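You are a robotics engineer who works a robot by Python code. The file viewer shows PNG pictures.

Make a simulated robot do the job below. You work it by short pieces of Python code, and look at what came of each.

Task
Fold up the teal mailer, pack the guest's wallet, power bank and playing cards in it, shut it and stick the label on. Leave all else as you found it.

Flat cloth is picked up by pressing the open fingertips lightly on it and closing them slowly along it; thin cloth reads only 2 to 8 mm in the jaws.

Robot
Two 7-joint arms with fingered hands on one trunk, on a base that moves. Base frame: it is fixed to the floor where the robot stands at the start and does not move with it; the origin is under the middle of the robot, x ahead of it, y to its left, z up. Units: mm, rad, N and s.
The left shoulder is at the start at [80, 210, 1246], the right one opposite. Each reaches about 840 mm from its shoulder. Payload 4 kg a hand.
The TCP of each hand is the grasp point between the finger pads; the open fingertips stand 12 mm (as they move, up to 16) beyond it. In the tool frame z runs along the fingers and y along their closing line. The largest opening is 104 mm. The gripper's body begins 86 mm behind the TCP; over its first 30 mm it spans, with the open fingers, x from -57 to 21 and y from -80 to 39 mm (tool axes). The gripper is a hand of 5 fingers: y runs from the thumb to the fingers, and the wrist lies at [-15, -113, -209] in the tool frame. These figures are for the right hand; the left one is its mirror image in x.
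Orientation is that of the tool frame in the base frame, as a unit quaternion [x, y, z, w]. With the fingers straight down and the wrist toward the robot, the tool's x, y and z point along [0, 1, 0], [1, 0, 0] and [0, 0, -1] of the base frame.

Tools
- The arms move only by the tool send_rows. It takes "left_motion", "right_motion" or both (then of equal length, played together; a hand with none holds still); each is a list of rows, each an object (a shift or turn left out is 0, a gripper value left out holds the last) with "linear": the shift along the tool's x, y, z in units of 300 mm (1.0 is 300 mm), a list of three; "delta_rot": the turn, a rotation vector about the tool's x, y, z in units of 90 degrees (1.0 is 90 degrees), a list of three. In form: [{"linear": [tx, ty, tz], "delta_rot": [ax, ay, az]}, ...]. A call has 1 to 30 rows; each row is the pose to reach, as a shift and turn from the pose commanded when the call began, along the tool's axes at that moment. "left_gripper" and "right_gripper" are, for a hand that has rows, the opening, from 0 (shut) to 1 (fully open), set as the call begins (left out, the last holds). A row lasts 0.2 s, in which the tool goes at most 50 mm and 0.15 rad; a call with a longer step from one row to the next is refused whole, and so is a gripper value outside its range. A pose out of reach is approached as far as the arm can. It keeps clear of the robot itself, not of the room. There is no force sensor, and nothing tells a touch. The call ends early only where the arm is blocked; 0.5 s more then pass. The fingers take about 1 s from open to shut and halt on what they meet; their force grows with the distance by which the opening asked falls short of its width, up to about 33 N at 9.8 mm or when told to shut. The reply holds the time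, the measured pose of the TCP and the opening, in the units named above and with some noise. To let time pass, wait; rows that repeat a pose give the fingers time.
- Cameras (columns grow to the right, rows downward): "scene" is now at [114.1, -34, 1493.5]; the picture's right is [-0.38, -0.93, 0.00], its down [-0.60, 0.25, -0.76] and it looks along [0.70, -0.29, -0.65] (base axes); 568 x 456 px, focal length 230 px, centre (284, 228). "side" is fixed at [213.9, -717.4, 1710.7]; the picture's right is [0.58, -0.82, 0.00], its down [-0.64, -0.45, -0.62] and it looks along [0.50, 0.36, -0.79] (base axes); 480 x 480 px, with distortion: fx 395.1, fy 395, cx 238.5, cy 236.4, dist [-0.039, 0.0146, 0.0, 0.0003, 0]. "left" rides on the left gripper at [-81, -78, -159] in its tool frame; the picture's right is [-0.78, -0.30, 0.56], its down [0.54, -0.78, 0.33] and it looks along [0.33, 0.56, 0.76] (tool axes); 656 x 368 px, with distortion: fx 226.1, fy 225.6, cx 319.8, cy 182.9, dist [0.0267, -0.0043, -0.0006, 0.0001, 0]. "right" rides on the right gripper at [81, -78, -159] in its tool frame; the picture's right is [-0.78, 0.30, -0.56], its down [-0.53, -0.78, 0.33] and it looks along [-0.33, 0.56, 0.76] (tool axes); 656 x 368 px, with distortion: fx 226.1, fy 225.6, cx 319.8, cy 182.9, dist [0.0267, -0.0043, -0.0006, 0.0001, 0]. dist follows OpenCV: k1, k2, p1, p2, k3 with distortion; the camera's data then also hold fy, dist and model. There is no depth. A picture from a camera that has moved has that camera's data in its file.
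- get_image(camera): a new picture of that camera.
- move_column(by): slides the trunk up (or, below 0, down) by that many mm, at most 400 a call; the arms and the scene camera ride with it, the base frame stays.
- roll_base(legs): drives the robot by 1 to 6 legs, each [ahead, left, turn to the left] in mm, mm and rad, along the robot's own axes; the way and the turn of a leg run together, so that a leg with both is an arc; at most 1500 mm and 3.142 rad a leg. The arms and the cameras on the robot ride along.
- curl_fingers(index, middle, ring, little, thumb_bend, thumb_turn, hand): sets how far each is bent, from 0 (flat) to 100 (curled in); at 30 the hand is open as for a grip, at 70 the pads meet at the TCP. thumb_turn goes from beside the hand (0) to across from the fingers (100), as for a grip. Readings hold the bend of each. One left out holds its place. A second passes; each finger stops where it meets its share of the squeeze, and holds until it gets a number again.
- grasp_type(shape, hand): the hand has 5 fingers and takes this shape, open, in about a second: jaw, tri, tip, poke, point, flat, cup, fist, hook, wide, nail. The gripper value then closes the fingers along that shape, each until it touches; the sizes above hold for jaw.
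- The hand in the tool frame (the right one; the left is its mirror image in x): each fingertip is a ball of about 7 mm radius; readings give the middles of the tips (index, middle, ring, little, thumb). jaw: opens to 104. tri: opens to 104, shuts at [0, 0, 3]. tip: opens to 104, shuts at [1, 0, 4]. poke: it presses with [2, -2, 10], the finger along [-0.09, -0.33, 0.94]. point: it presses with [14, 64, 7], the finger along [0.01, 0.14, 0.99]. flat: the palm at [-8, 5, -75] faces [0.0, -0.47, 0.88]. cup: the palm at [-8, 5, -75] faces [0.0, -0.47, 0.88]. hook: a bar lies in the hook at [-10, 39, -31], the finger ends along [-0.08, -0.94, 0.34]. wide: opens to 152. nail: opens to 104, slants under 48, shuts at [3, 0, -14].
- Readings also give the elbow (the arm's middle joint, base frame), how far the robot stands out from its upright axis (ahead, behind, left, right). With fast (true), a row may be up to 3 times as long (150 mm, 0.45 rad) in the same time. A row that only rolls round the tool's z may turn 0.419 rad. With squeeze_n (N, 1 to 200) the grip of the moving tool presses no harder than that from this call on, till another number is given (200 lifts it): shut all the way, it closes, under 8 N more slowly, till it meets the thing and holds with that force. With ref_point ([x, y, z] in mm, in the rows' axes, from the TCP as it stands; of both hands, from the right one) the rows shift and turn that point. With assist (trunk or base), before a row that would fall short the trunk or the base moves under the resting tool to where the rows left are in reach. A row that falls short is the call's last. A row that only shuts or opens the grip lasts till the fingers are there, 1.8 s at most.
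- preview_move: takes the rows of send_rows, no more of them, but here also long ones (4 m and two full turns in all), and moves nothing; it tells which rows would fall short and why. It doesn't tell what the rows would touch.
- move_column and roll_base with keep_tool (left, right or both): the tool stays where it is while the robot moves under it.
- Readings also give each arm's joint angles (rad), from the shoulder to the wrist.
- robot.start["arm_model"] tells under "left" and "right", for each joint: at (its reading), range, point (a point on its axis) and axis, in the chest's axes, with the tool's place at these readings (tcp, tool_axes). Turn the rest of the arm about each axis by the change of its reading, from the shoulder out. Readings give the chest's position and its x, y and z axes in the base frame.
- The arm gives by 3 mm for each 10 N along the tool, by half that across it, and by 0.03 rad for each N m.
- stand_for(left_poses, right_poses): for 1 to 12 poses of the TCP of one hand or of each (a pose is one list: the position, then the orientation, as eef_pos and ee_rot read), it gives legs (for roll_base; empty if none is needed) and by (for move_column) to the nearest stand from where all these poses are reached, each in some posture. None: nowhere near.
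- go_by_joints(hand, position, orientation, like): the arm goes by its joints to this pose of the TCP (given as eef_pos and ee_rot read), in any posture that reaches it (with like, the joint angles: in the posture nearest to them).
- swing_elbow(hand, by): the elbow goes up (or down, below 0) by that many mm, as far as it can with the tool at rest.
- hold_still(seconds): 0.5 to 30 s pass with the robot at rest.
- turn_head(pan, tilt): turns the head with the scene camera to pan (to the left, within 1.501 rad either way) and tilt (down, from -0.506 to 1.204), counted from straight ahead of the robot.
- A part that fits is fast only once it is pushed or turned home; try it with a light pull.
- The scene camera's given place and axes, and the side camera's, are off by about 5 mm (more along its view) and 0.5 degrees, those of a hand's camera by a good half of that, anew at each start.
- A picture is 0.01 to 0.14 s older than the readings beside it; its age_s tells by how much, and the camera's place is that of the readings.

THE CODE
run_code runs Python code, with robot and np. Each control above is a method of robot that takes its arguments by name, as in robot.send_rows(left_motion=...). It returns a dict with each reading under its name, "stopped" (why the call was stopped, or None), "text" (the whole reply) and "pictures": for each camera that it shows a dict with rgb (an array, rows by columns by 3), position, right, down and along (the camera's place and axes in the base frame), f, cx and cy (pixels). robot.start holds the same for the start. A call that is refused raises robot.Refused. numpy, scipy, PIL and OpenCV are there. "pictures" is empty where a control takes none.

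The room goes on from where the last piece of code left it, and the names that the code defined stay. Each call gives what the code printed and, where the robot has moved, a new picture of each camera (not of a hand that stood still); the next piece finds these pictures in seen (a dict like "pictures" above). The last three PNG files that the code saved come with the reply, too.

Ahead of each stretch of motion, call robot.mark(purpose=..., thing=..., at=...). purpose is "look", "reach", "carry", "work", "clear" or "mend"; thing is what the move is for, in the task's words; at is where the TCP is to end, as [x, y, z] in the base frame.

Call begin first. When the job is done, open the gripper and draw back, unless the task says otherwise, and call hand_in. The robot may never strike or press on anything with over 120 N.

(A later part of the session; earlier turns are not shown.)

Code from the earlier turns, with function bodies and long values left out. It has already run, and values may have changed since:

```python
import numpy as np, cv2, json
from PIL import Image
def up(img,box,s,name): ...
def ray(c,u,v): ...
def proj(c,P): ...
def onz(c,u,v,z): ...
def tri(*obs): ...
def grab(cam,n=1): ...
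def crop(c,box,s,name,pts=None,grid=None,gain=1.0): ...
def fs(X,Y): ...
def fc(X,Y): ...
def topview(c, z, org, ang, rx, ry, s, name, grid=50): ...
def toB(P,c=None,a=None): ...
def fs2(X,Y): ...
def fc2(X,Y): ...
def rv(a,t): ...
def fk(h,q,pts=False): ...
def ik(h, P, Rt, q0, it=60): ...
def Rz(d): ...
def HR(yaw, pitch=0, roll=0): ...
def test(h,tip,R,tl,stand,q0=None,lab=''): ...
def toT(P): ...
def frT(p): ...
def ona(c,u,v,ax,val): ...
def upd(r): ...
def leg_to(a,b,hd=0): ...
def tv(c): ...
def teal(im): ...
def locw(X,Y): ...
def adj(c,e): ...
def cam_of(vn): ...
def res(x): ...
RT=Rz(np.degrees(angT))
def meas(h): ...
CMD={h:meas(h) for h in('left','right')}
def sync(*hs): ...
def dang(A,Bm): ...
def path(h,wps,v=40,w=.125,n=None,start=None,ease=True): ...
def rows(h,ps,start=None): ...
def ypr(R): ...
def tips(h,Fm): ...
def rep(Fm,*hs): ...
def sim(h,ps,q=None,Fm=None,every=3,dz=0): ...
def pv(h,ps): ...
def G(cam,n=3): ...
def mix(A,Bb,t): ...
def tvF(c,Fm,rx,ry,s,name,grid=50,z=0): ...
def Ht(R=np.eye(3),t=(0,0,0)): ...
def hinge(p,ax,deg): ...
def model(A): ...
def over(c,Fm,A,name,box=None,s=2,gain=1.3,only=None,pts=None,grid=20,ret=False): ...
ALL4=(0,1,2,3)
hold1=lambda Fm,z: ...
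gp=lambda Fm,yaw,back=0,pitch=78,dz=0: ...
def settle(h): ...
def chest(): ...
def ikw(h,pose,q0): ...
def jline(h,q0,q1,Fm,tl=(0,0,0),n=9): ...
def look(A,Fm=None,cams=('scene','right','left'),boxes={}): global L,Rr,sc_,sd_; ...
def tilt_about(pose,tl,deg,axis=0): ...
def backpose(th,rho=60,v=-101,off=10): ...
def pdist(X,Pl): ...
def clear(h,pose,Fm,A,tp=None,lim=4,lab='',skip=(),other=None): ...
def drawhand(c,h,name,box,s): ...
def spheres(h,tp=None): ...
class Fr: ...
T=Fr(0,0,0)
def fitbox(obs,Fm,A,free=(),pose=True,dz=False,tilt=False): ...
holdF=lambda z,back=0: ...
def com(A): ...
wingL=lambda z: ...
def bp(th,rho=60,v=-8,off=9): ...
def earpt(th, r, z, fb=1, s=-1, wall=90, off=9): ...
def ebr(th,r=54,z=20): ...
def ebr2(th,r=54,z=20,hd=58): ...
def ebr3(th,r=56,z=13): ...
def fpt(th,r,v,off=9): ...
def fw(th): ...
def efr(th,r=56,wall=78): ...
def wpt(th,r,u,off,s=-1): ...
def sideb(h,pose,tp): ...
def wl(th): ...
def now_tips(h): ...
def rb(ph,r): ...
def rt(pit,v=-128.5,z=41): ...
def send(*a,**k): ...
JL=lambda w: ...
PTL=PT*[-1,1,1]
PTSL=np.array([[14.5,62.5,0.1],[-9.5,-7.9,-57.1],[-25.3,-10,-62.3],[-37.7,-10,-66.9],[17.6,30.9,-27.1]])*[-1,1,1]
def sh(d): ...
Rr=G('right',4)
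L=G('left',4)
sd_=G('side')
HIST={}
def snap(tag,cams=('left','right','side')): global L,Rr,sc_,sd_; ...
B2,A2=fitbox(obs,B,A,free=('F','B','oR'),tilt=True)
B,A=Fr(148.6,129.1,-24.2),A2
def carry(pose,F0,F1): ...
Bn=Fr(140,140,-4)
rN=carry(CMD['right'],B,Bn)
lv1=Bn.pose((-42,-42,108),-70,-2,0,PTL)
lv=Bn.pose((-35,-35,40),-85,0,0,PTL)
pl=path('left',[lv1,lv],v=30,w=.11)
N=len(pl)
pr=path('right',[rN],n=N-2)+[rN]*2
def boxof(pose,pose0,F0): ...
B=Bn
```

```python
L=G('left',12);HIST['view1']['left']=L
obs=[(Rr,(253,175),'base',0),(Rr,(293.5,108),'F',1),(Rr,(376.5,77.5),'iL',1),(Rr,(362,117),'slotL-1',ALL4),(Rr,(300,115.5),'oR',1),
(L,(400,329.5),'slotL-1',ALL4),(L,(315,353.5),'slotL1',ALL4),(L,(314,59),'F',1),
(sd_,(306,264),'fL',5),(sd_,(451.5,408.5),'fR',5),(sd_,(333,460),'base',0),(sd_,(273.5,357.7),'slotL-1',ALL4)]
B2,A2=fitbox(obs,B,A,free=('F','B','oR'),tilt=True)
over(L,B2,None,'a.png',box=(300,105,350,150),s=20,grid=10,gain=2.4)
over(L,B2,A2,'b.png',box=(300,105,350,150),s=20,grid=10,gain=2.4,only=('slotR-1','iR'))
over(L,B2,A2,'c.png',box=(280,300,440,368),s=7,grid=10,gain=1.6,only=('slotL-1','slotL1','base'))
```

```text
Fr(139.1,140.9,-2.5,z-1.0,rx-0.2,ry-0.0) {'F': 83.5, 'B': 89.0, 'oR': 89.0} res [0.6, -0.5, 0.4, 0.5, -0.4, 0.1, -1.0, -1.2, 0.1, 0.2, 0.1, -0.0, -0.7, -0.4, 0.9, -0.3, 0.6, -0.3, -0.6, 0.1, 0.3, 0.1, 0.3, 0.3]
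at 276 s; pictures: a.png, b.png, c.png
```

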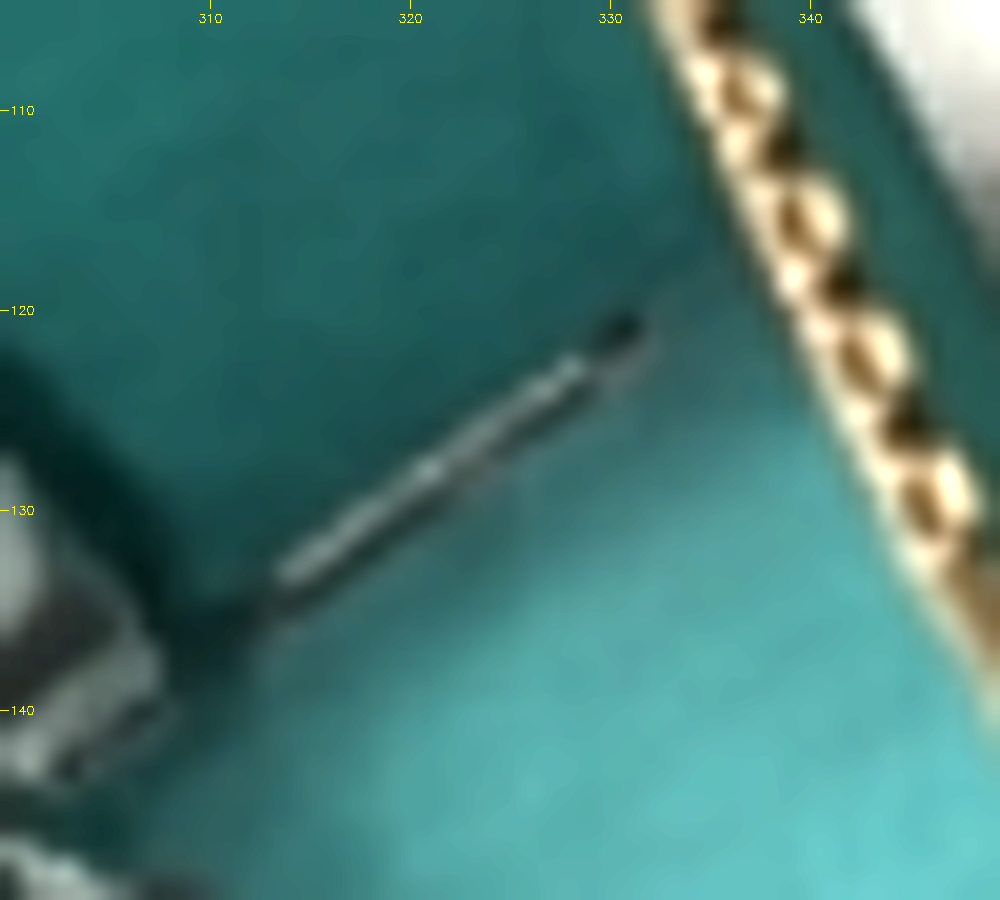

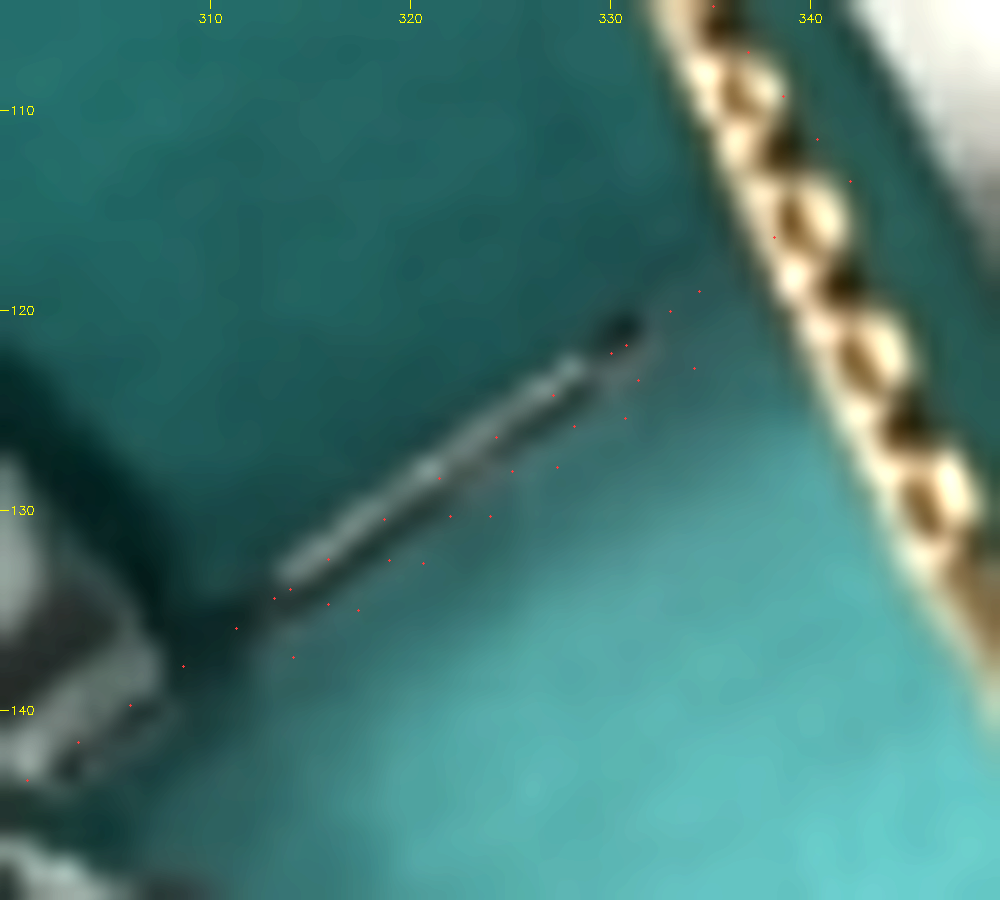

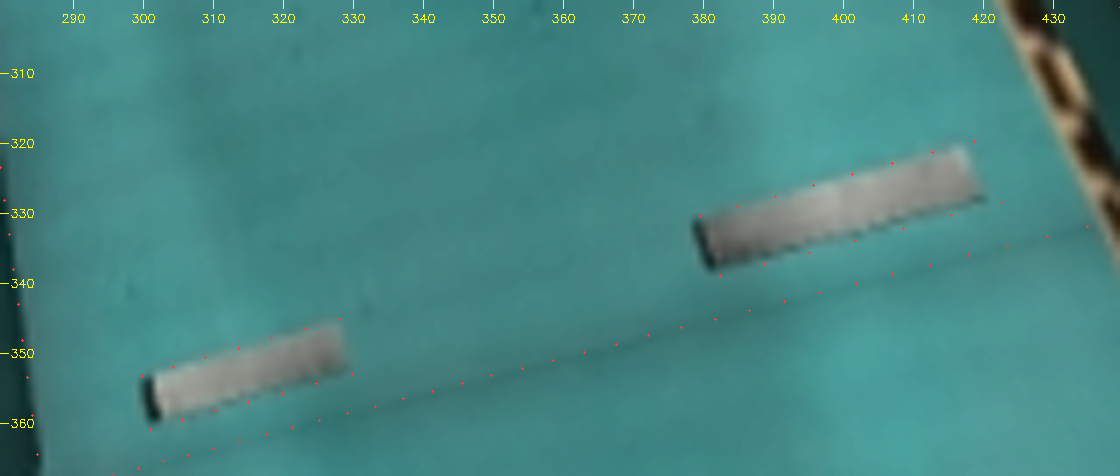

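```python
B=Fr(139.1,140.9,-2.5);A=A2
c0=B.l(CMD['right'][0]);y0=ypr(B.R.T@CMD['right'][1]);print(c0,y0)
def rotB(pose,deg,piv,ax=(1,0,0),dz=(0,0,0)):
    Rw=rv(B.R@np.array(ax,float),np.radians(deg));c=B.w(piv);return (c+Rw@(pose[0]-c)+B.R@np.array(dz,float),Rw@pose[1])
s1=rotB(CMD['right'],-17,[-7,-115,14],dz=(0,0,-3));print(B.l(s1[0]),ypr(B.R.T@s1[1]))
clear('right',s1,B,A,skip=('eFR','eBR'),other=(CMD['left'],None))
robot.mark(purpose='work',thing='tabs of the right side wall',at=s1[0].tolist())
send(right=path('right',[s1],n=4,ease=False))
rep(B,'right')
snap('shear',('right',));L=G('left',12);HIST['shear']['left']=L
over(L,B,None,'a.png',box=(300,105,350,150),s=20,grid=10,gain=2.4)
over(L,B,A,'b.png',box=(220,30,400,200),s=5,grid=10,gain=1.6)
over(Rr,B,A,'c.png',box=(210,10,430,230),s=4.5,grid=10)
```

```text
[  -8.9 -120.3   15.5] [106.3   7.   -0. ]
[  -8.9 -119.6   14. ] [105.6  -9.4   4.7]
 {'idxD:base': 1, 'midD:base': 0, 'ringD:base': 3, 'wrist:fR': 0, 'idxD:oR': 1, 'midD:oR': 2, 'ringD:oR': 4, 'thM:oR': -1, 'thD:oR': -1, 'thM:sR': -2, 'idxD:iR': -4, 'midD:iR': -3, 'ringD:iR': -1, 'thM:iR': 4, 'thD:iR': 3}
right tcp [ -10.1 -119.7   15.5] ypr [106.   -9.3   4.5] dev [-1.2 -0.1  1.5] 0.007 w 11.6 [70.0, 69.0, 68.0, 67.0, 68.0, 100.0] 
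   tips [[-18.7, -111.3, 12.1], [-2.0, -106.7, 12.3], [11.7, -101.8, 12.1], [26.7, -93.1, 21.4], [-5.4, -126.9, 15.7]] 
   q [0.278, 0.857, -0.695, 1.033, 1.009, -1.742, -1.377] elbow [-106.  -150.4  176.2]
at 277 s; pictures: scene, right, side, a.png, b.png, c.png
```

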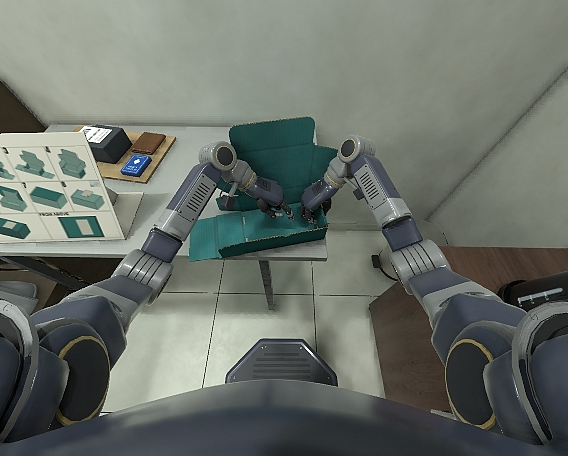

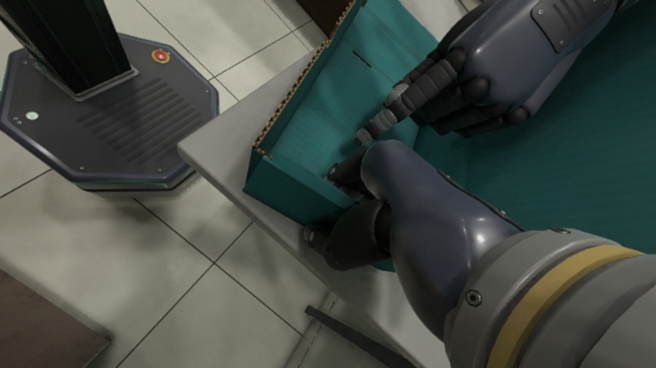

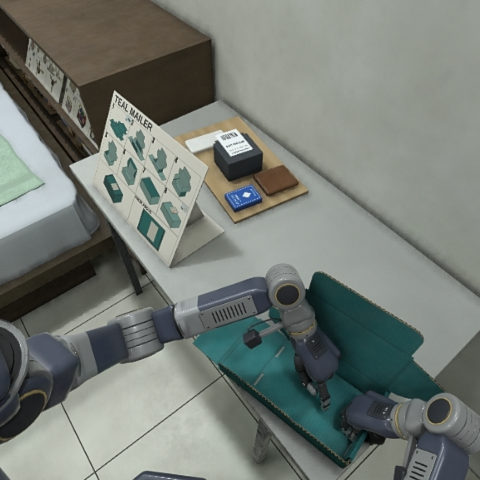

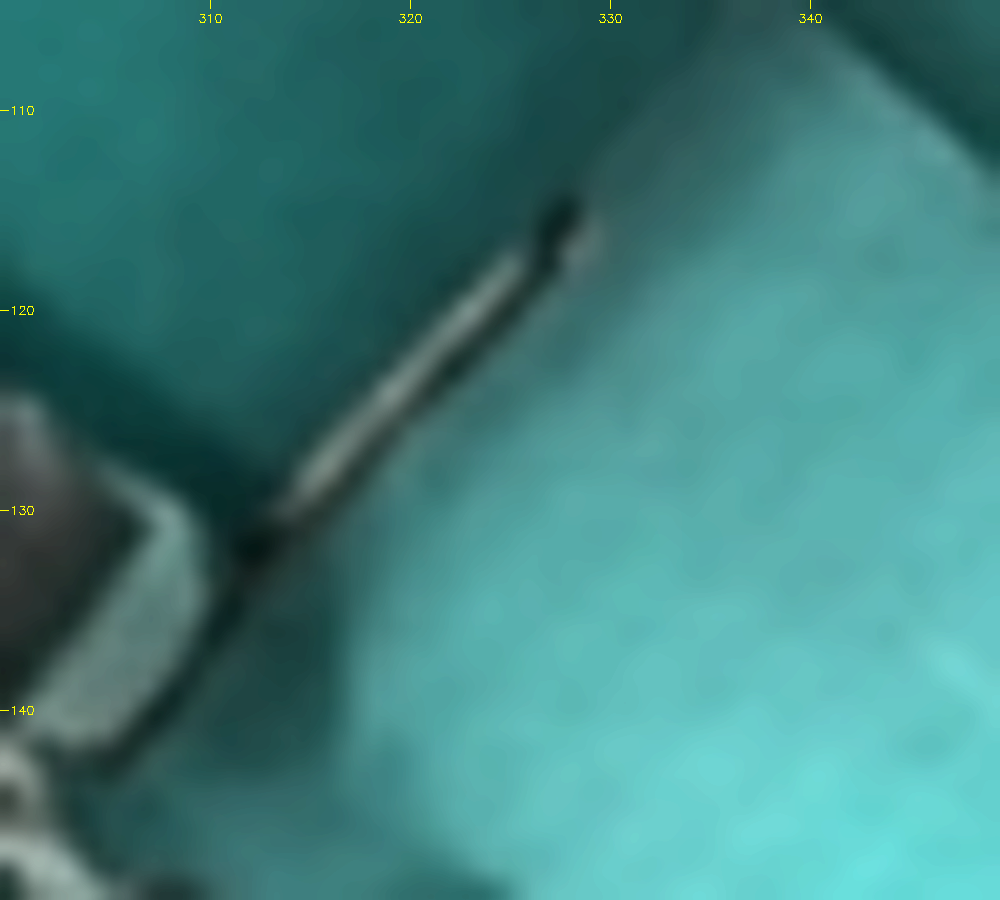

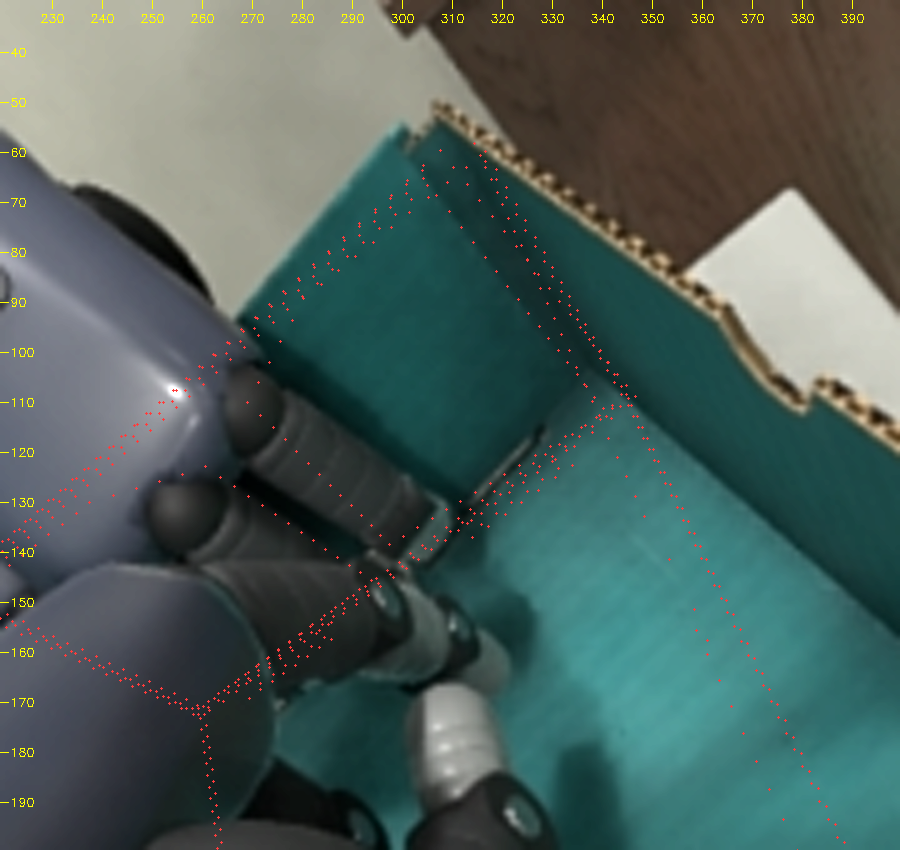

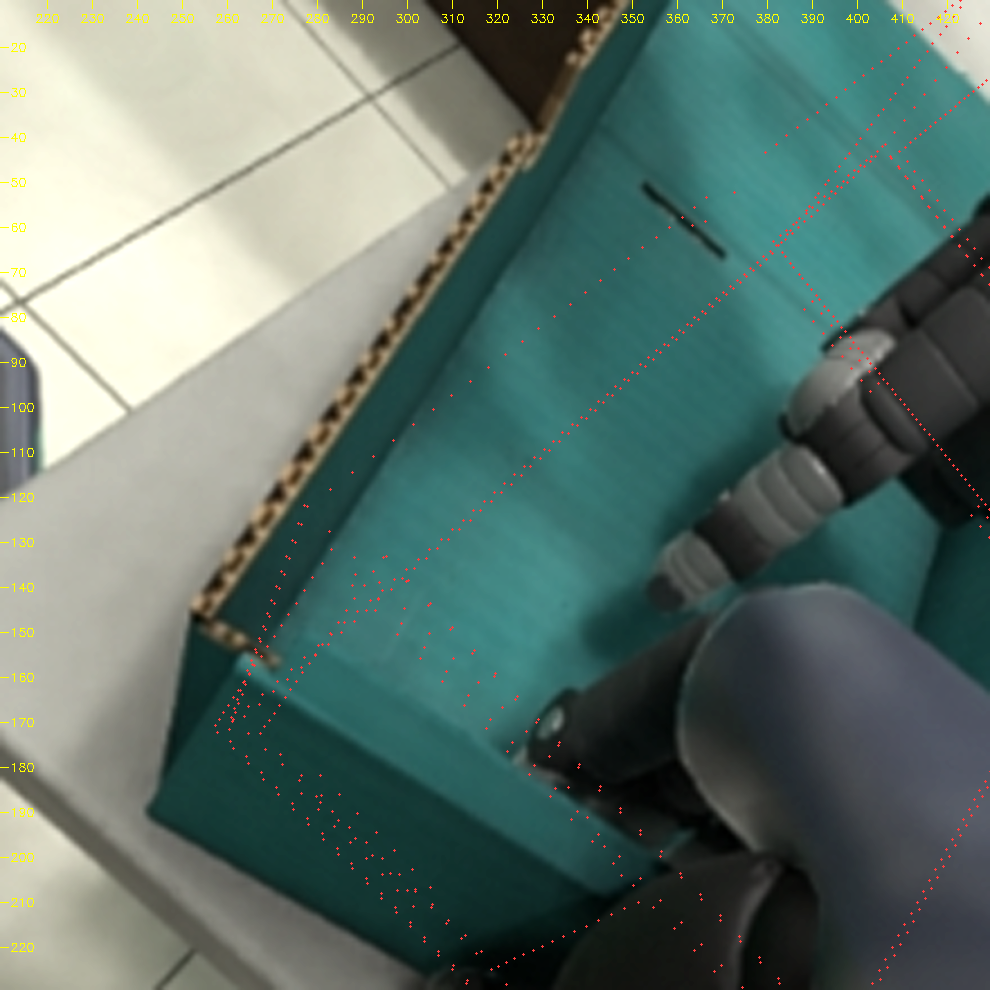

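```python
sd_=G('side')
obs=[(Rr,(242.5,189.5),'base',0),(Rr,(253,145),'F',1),(Rr,(361.5,58.5),'slotL-1',ALL4),(Rr,(263.5,156),'oR',1),
(L,(307,52),'F',1),(L,(320.5,123.5),'slotR-1',ALL4),(sd_,(345,467),'base',0),(sd_,(194,342),'iL',1)]
B2,A2=fitbox(obs,Fr(112,137,11),A,free=('F','oR'))
Bn=Fr(140,140,-3)
rN=Bn.pose([-8,-119,15],98,0,0)
print(T.l(CMD['right'][0]),ypr(T.R.T@CMD['right'][1]),T.l(rN[0]))
h1=Bn.pose((-44,-58,92),-78,-6,0,PTL);h2=Bn.pose((-52,-108,104),-70,-12,0,PTL);h3=Bn.pose((-52,-111,84),-70,-12,0,PTL)
pl=path('left',[h1,h2],v=26,w=.11);N=len(pl);pr=path('right',[rN],n=N)
for i in range(N):
    t=(i+1)/N;Bi=Fr(B2.a+(Bn.a-B2.a)*t,B2.b+(Bn.b-B2.b)*t,B2.phi+(Bn.phi-B2.phi)*t)
    clear('left',pl[i],Bi,A2,PTSL,lim=8,lab=str(i),other=(pr[i],None))
clear('left',h3,Bn,A2,PTSL,lim=8,other=(rN,None));clear('right',rN,Bn,A2,lim=8,skip=('eFR','eBR','oR','iR'))
sim('left',pl+[h3]);print('cam',Bn.l(h3[0]+h3[1]@np.array([-81,-78,-159])))
over(sd_,B2,A2,'a.png',box=(180,250,480,480),s=3.5,grid=10)
```

```text
Fr(109.6,138.4,12.4,z-0.0,rx-0.0,ry-0.0) {'F': 83.2, 'oR': 89.4} res [1.4, 0.4, 0.6, 1.6, 1.5, 0.2, -0.2, -0.1, 0.6, -3.2, 0.4, -0.2, -3.4, 1.0, -1.4, 0.2]
[125.   21.8  14. ] [103.1  -9.4   4.7] [125.8  21.6  15. ]
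0 {'wrist:tuck': 6}
1 {'idxD:other idxP': 26}
2 {'idxD:other idxP': 21}
3 {'idxD:other palm': 17}
4 {'idxD:other palm': 13}
5 {'idxD:other palm': 15}
 {'idxD:eFR': 0, 'idxD:oR': 0, 'idxD:sR': -2, 'idxD:iR': -3, 'idxD:other palm': 14}
 {'idxD:base': 4, 'midD:base': 6, 'ringD:base': 7, 'thD:base': 7, 'palm:sR': 4}
0 err 0 0.00 [0.3, 0.79, -0.77, 1.3, 1.08, -1.54, -0.97] el [-122.  415.  160.] wr [122. 278. 268.]
3 err 0 0.00 [0.19, 0.88, -0.8, 1.45, 0.96, -1.63, -0.55] el [-96. 399. 180.] wr [ 88. 217. 332.]
6 err 0 0.00 [0.07, 0.9, -0.84, 1.43, 0.87, -1.61, -0.36] el [-87. 374. 184.] wr [ 73. 163. 326.]
cam [-150.4  -36.1  269.2]
at 277 s; pictures: a.png
```

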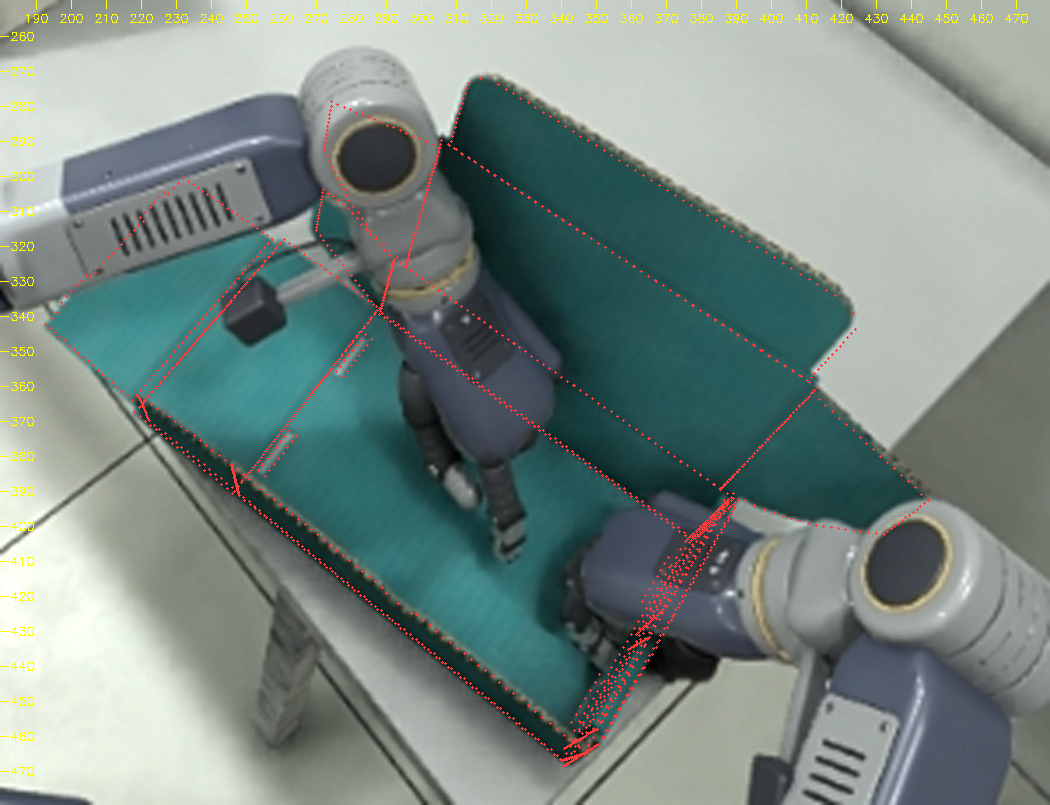

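```python
A=A2;rN=Bn.pose([-8,-119,15],94,0,0);pr=path('right',[rN],n=N)
robot.mark(purpose='reach',thing='top of the right side wall',at=h2[0].tolist())
send(left=pl,right=pr)
B=Bn;rep(B)
snap('hover2');L=G('left',10)
over(L,B,A,'a.png',box=(260,80,440,260),s=5.5,grid=10,gain=1.6)
over(Rr,B,A,'b.png',box=(210,10,430,230),s=4.5,grid=10)
over(sd_,B,A,'c.png',box=(180,250,480,480),s=3.5,grid=10)
```

```text
left tcp [-58.9 -45.5 120.1] ypr [-70.1 -11.8  -0. ] dev [0.6 0.5 2.7] 0.003 w 0.3 [29.0, 100.0, 100.0, 100.0, 99.0, 88.0] 
   tips [[-51.0, -106.7, 106.8], [-47.9, -46.5, 177.9], [-32.9, -40.2, 183.1], [-23.4, -36.0, 187.2], [-62.3, -85.2, 139.5]] 
   q [0.079, 0.939, -0.829, 1.459, 0.899, -1.651, -0.333] elbow [-80.8 375.5 193.4]
right tcp [  -8.  -119.5   14.2] ypr [94.3 -0.3  0.4] dev [ 0.  -0.5 -0.8] 0.010 w 11.7 [69.0, 69.0, 69.0, 68.0, 68.0, 100.0] 
   tips [[-12.0, -107.0, 12.2], [1.4, -107.8, 12.7], [19.2, -108.5, 15.5], [32.9, -104.5, 25.8], [-7.3, -126.6, 13.3]] 
   q [0.377, 0.719, -0.607, 1.182, 1.026, -1.642, -1.293] elbow [-139.8 -155.7  142.2]
at 279 s; pictures: scene, right, left, side, a.png, b.png, c.png
```

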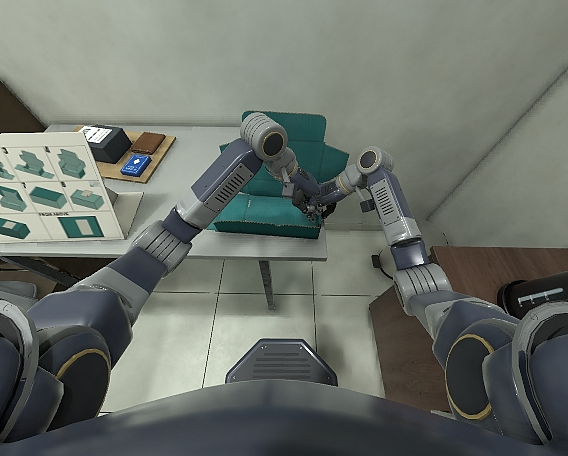

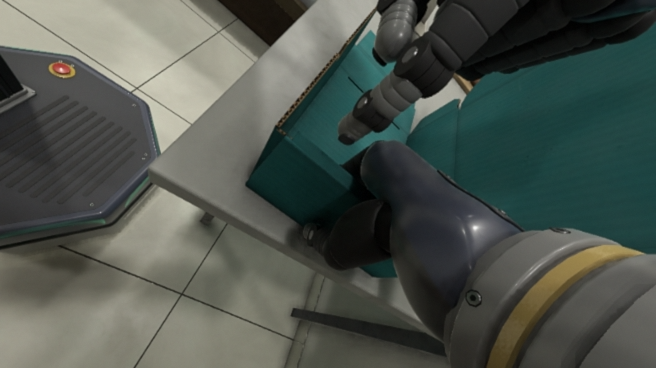

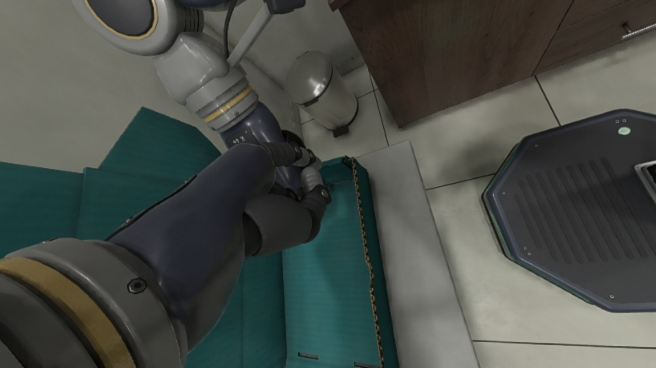

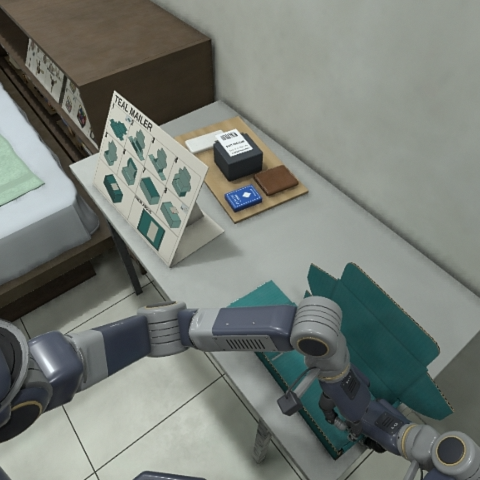

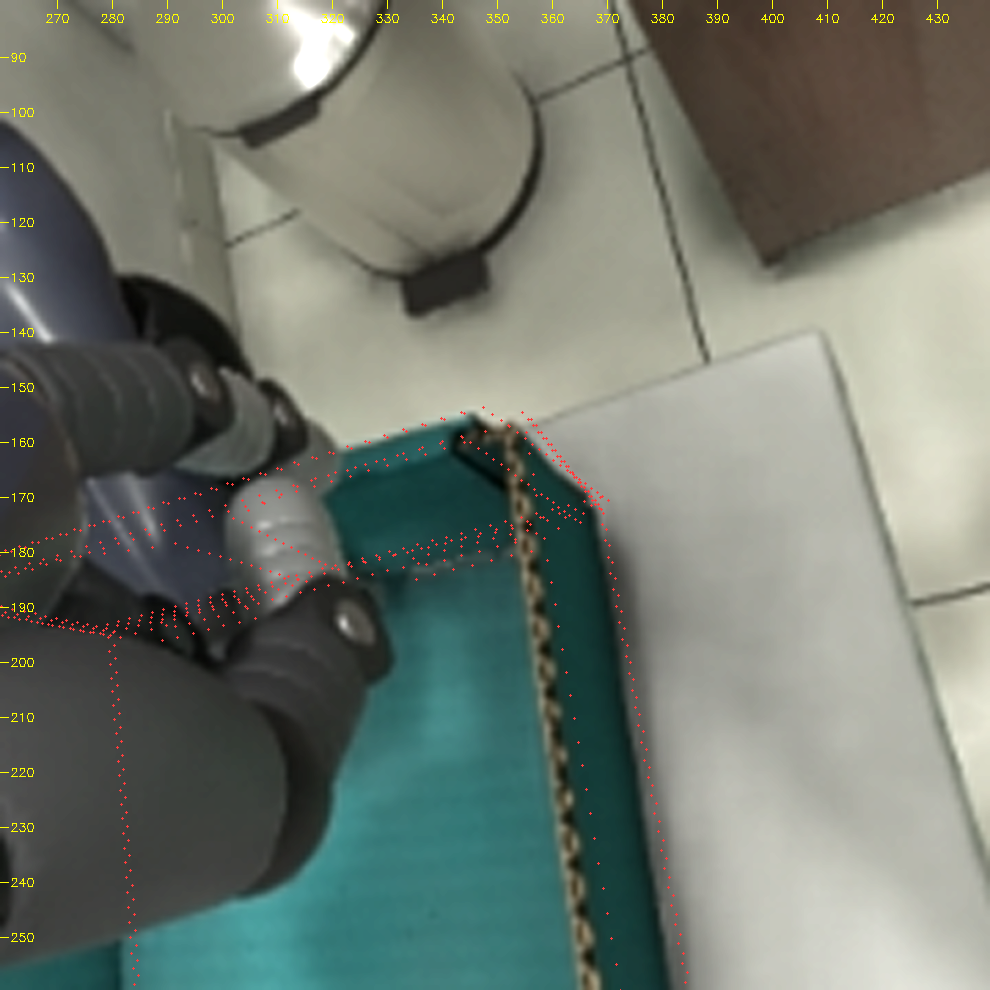

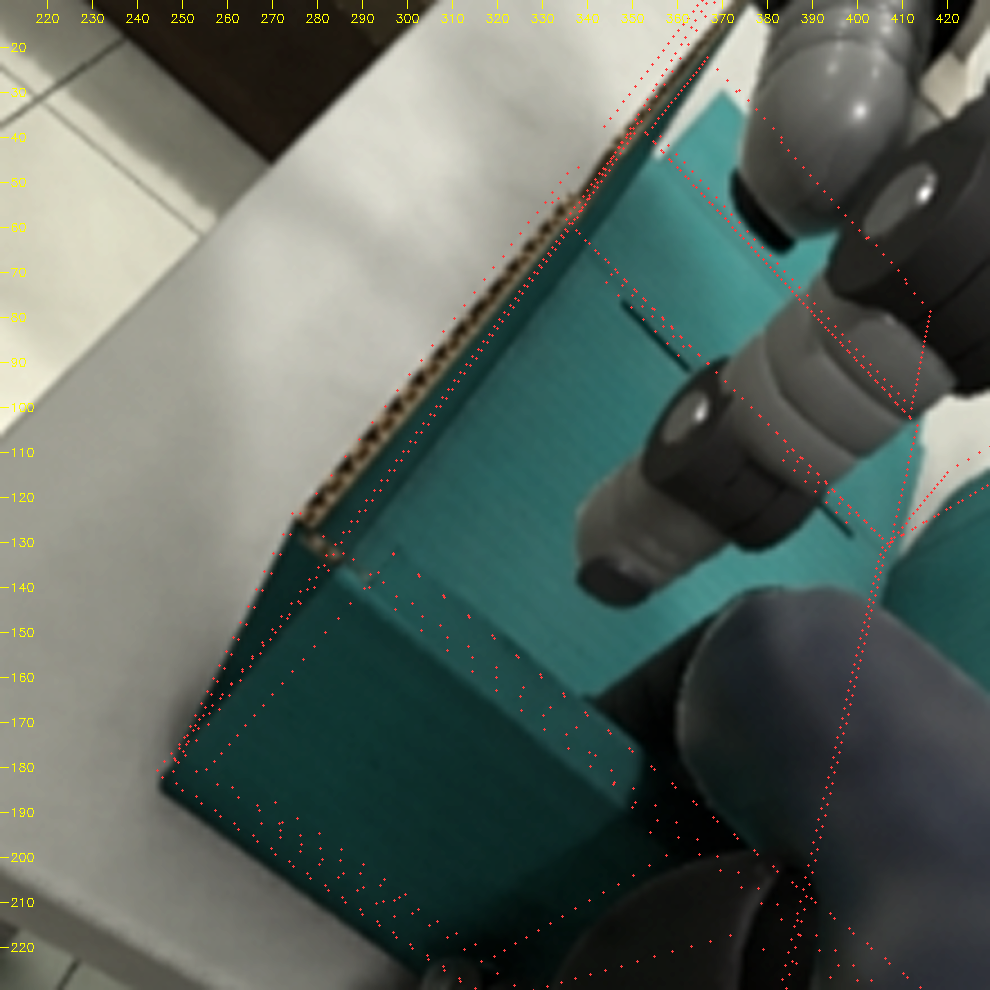

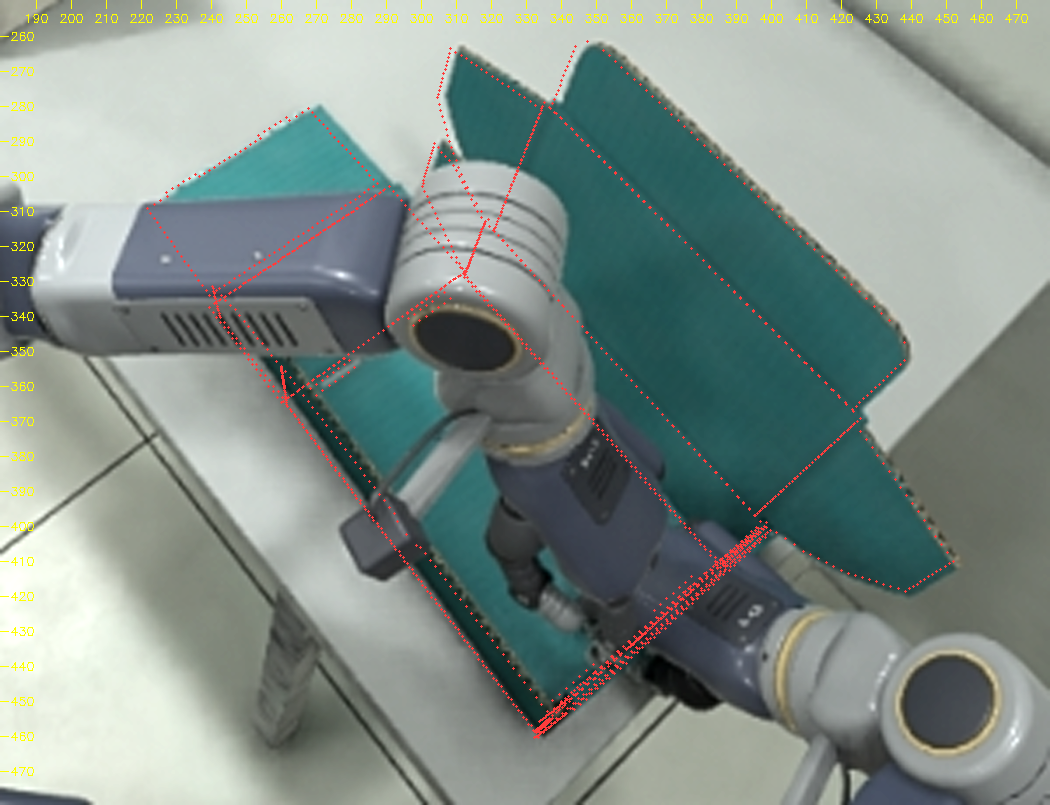

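```python
obs=[(Rr,(245,184),'base',0),(Rr,(276.5,126),'F',1),(Rr,(370,29.5),'iL',1),(Rr,(283.5,135.5),'oR',1),
(L,(368,172),'base',0),(L,(352.5,158),'F',1),(L,(345,155),'oR',1),(L,(308.5,356),'slotL1',ALL4),
(sd_,(311,262.5),'fL',5),(sd_,(454,410.5),'fR',5),(sd_,(334,460),'base',0),(sd_,(271,280),'iL',10)]
B2,A2=fitbox(obs,B,A,free=('F','B','oR'))
pts=B2.w(np.array([[-66,v,80] for v in(-110,-113,-116,-119)]+[[u,-108.5,0] for u in(-57,-41)]))
over(L,B2,None,'a.png',box=(315,145,375,195),s=16,grid=10,gain=2.2,pts=pts)
over(Rr,B2,None,'b.png',box=(265,110,355,190),s=11,grid=10,gain=2,pts=pts)
rep(B2)
```

```text
Fr(143.3,138.2,-4.2,z-0.0,rx0.0,ry-0.0) {'F': 83.4, 'B': 88.7, 'oR': 88.1} res [1.7, -1.2, 1.9, -1.2, 0.3, -3.0, 2.2, -0.2, 0.0, -1.8, 1.0, -3.0, 1.5, -2.6, 0.2, -1.3, 1.3, 0.2, -0.3, 0.9, -0.3, -0.1, 0.2, -0.4]
left tcp [-61.3 -45.2 120.1] ypr [-68.8 -11.8  -0. ] dev [0.6 0.5 2.7] 0.003 w 0.3 [29.0, 100.0, 100.0, 100.0, 99.0, 88.0] 
   tips [[-52.1, -106.3, 106.8], [-50.3, -46.0, 177.9], [-35.4, -39.4, 183.1], [-26.0, -35.0, 187.3], [-63.9, -85.0, 139.5]] 
   q [0.079, 0.939, -0.829, 1.459, 0.899, -1.651, -0.333] elbow [-80.8 375.5 193.4]
right tcp [  -8.9 -118.1   14.2] ypr [95.5 -0.3  0.4] dev [ 0.  -0.5 -0.8] 0.010 w 11.7 [69.0, 69.0, 69.0, 68.0, 68.0, 100.0] 
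   tips [[-13.1, -105.7, 12.2], [0.3, -106.2, 12.7], [18.1, -106.6, 15.6], [31.7, -102.3, 25.8], [-8.0, -125.2, 13.4]] 
   q [0.377, 0.719, -0.607, 1.182, 1.026, -1.642, -1.293] elbow [-139.8 -155.7  142.2]
at 279 s; pictures: a.png, b.png
```

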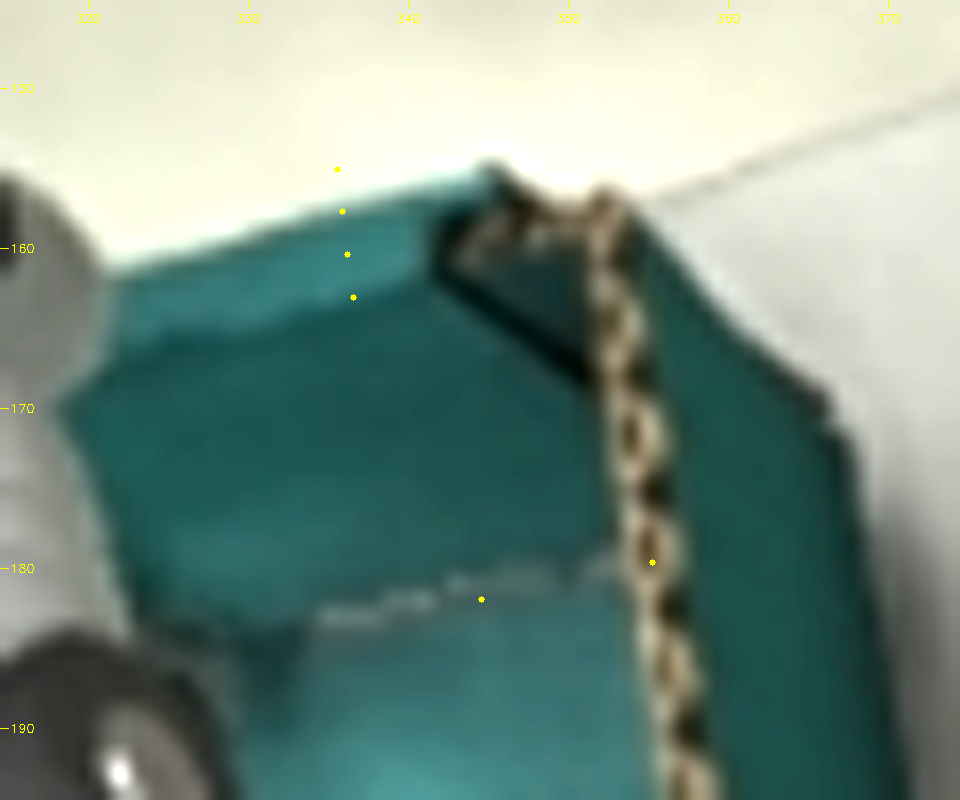

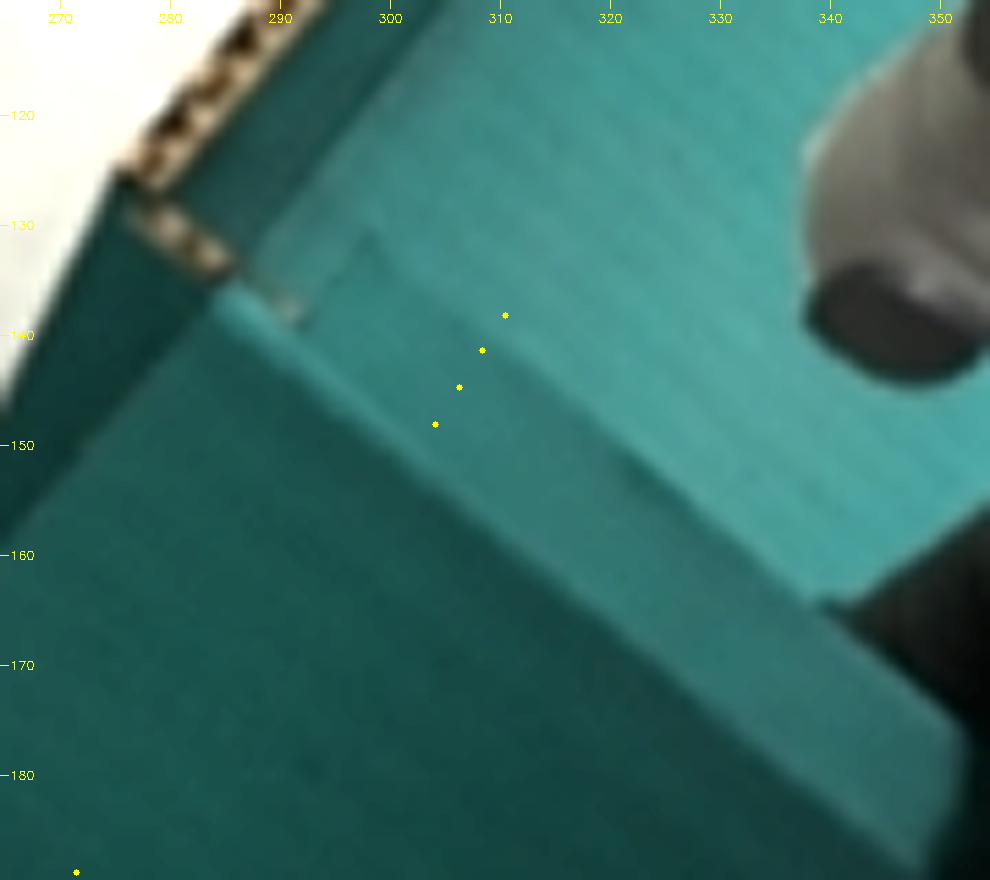

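```python
B,A=B2,A2
h3=B.pose((-52,-108.8,89),-69,-11,0,PTL);h4=B.pose((-53,-106,69),-69,-11,0,PTL)
robot.mark(purpose='work',thing='tabs of the right side wall',at=h4[0].tolist())
send(left=path('left',[h3],n=2,ease=False)+path('left',[h4],n=4,start=h3,ease=False))
rep(B)
def two(tag):
    global L,Rr
    L=G('left',10);Rr=G('right',4);HIST[tag]={'left':L,'right':Rr}
    pts=B.w(np.array([[-68,v,80] for v in(-110,-113,-116,-119)]+[[u,-108.5,0] for u in(-57,-41)]))
    a=over(L,B,None,'',box=(315,145,375,195),s=12,grid=10,gain=2.2,pts=pts,ret=True);b=over(Rr,B,None,'',box=(265,110,355,185),s=8,grid=10,gain=2,pts=pts,ret=True)
    return np.hstack([a,b])
Image.fromarray(two('press')).save('a.png')
```

```text
left tcp [-63.4 -48.2  83.4] ypr [-69.3 -10.   -0.3] dev [-1.7 -4.3  2. ] 0.019 w 0.3 [24.0, 100.0, 100.0, 100.0, 99.0, 88.0] 
   tips [[-54.2, -117.9, 74.6], [-52.8, -47.3, 141.2], [-37.9, -40.6, 146.4], [-28.5, -36.2, 150.4], [-66.4, -87.3, 104.1]] 
   q [0.106, 0.85, -0.852, 1.452, 0.866, -1.564, -0.393] elbow [-98.2 378.4 171.7]
right tcp [  -9.4 -116.5   14.6] ypr [95.4 -0.   0.4] dev [-0.5  1.1 -0.4] 0.007 w 10.1 [67.0, 70.0, 71.0, 69.0, 68.0, 100.0] 
   tips [[-19.3, -104.4, 11.6], [0.5, -105.7, 12.4], [16.5, -106.9, 16.6], [31.2, -100.8, 26.3], [-12.0, -123.3, 13.6]] 
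   q [0.375, 0.719, -0.607, 1.182, 1.028, -1.637, -1.292] elbow [-139.8 -155.7  142.2]
at 281 s; pictures: scene, left, side, a.png
```

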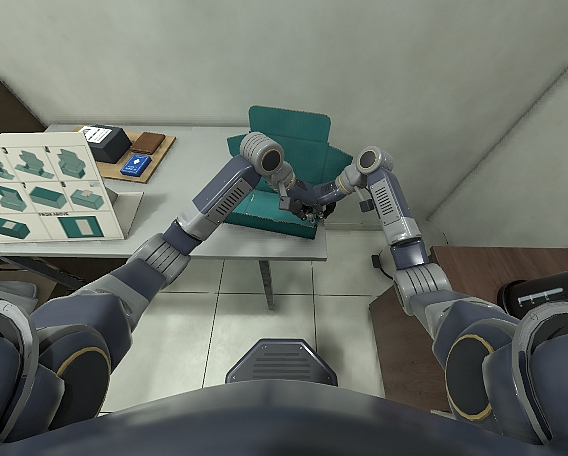

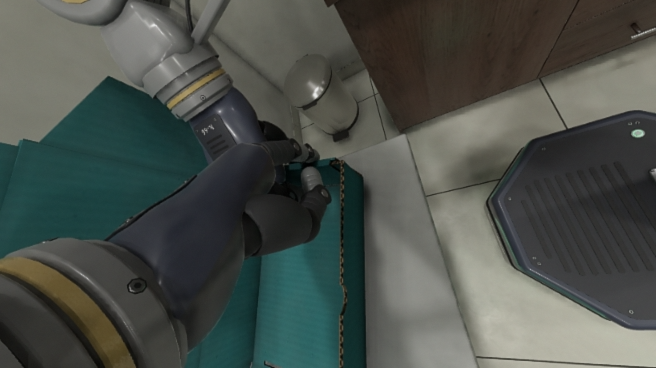

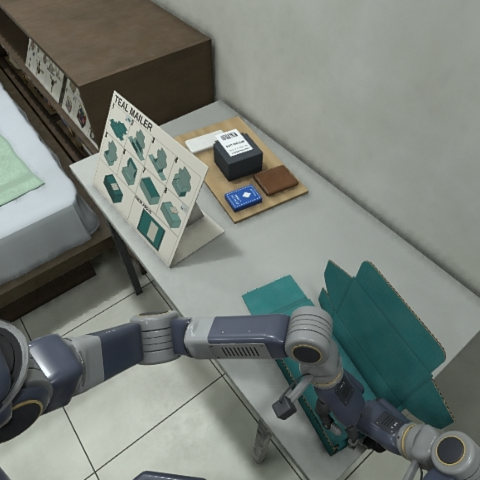

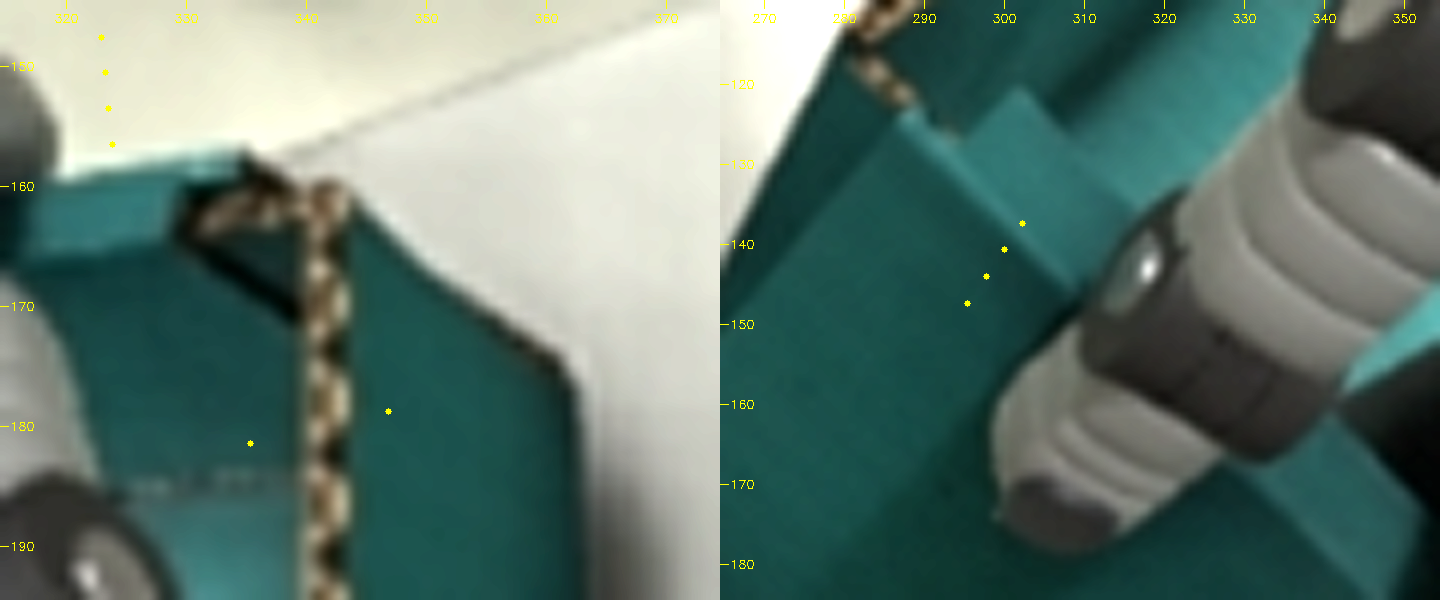

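```python
sd_=G('side')
over(L,B,None,'a.png',box=(305,150,370,200),s=15,grid=10,gain=2.6)
over(Rr,B,None,'b.png',box=(210,10,430,230),s=4.5,grid=10)
over(sd_,B,None,'c.png',box=(220,250,480,480),s=4,grid=10)
```

```text
at 281 s; pictures: a.png, b.png, c.png
```

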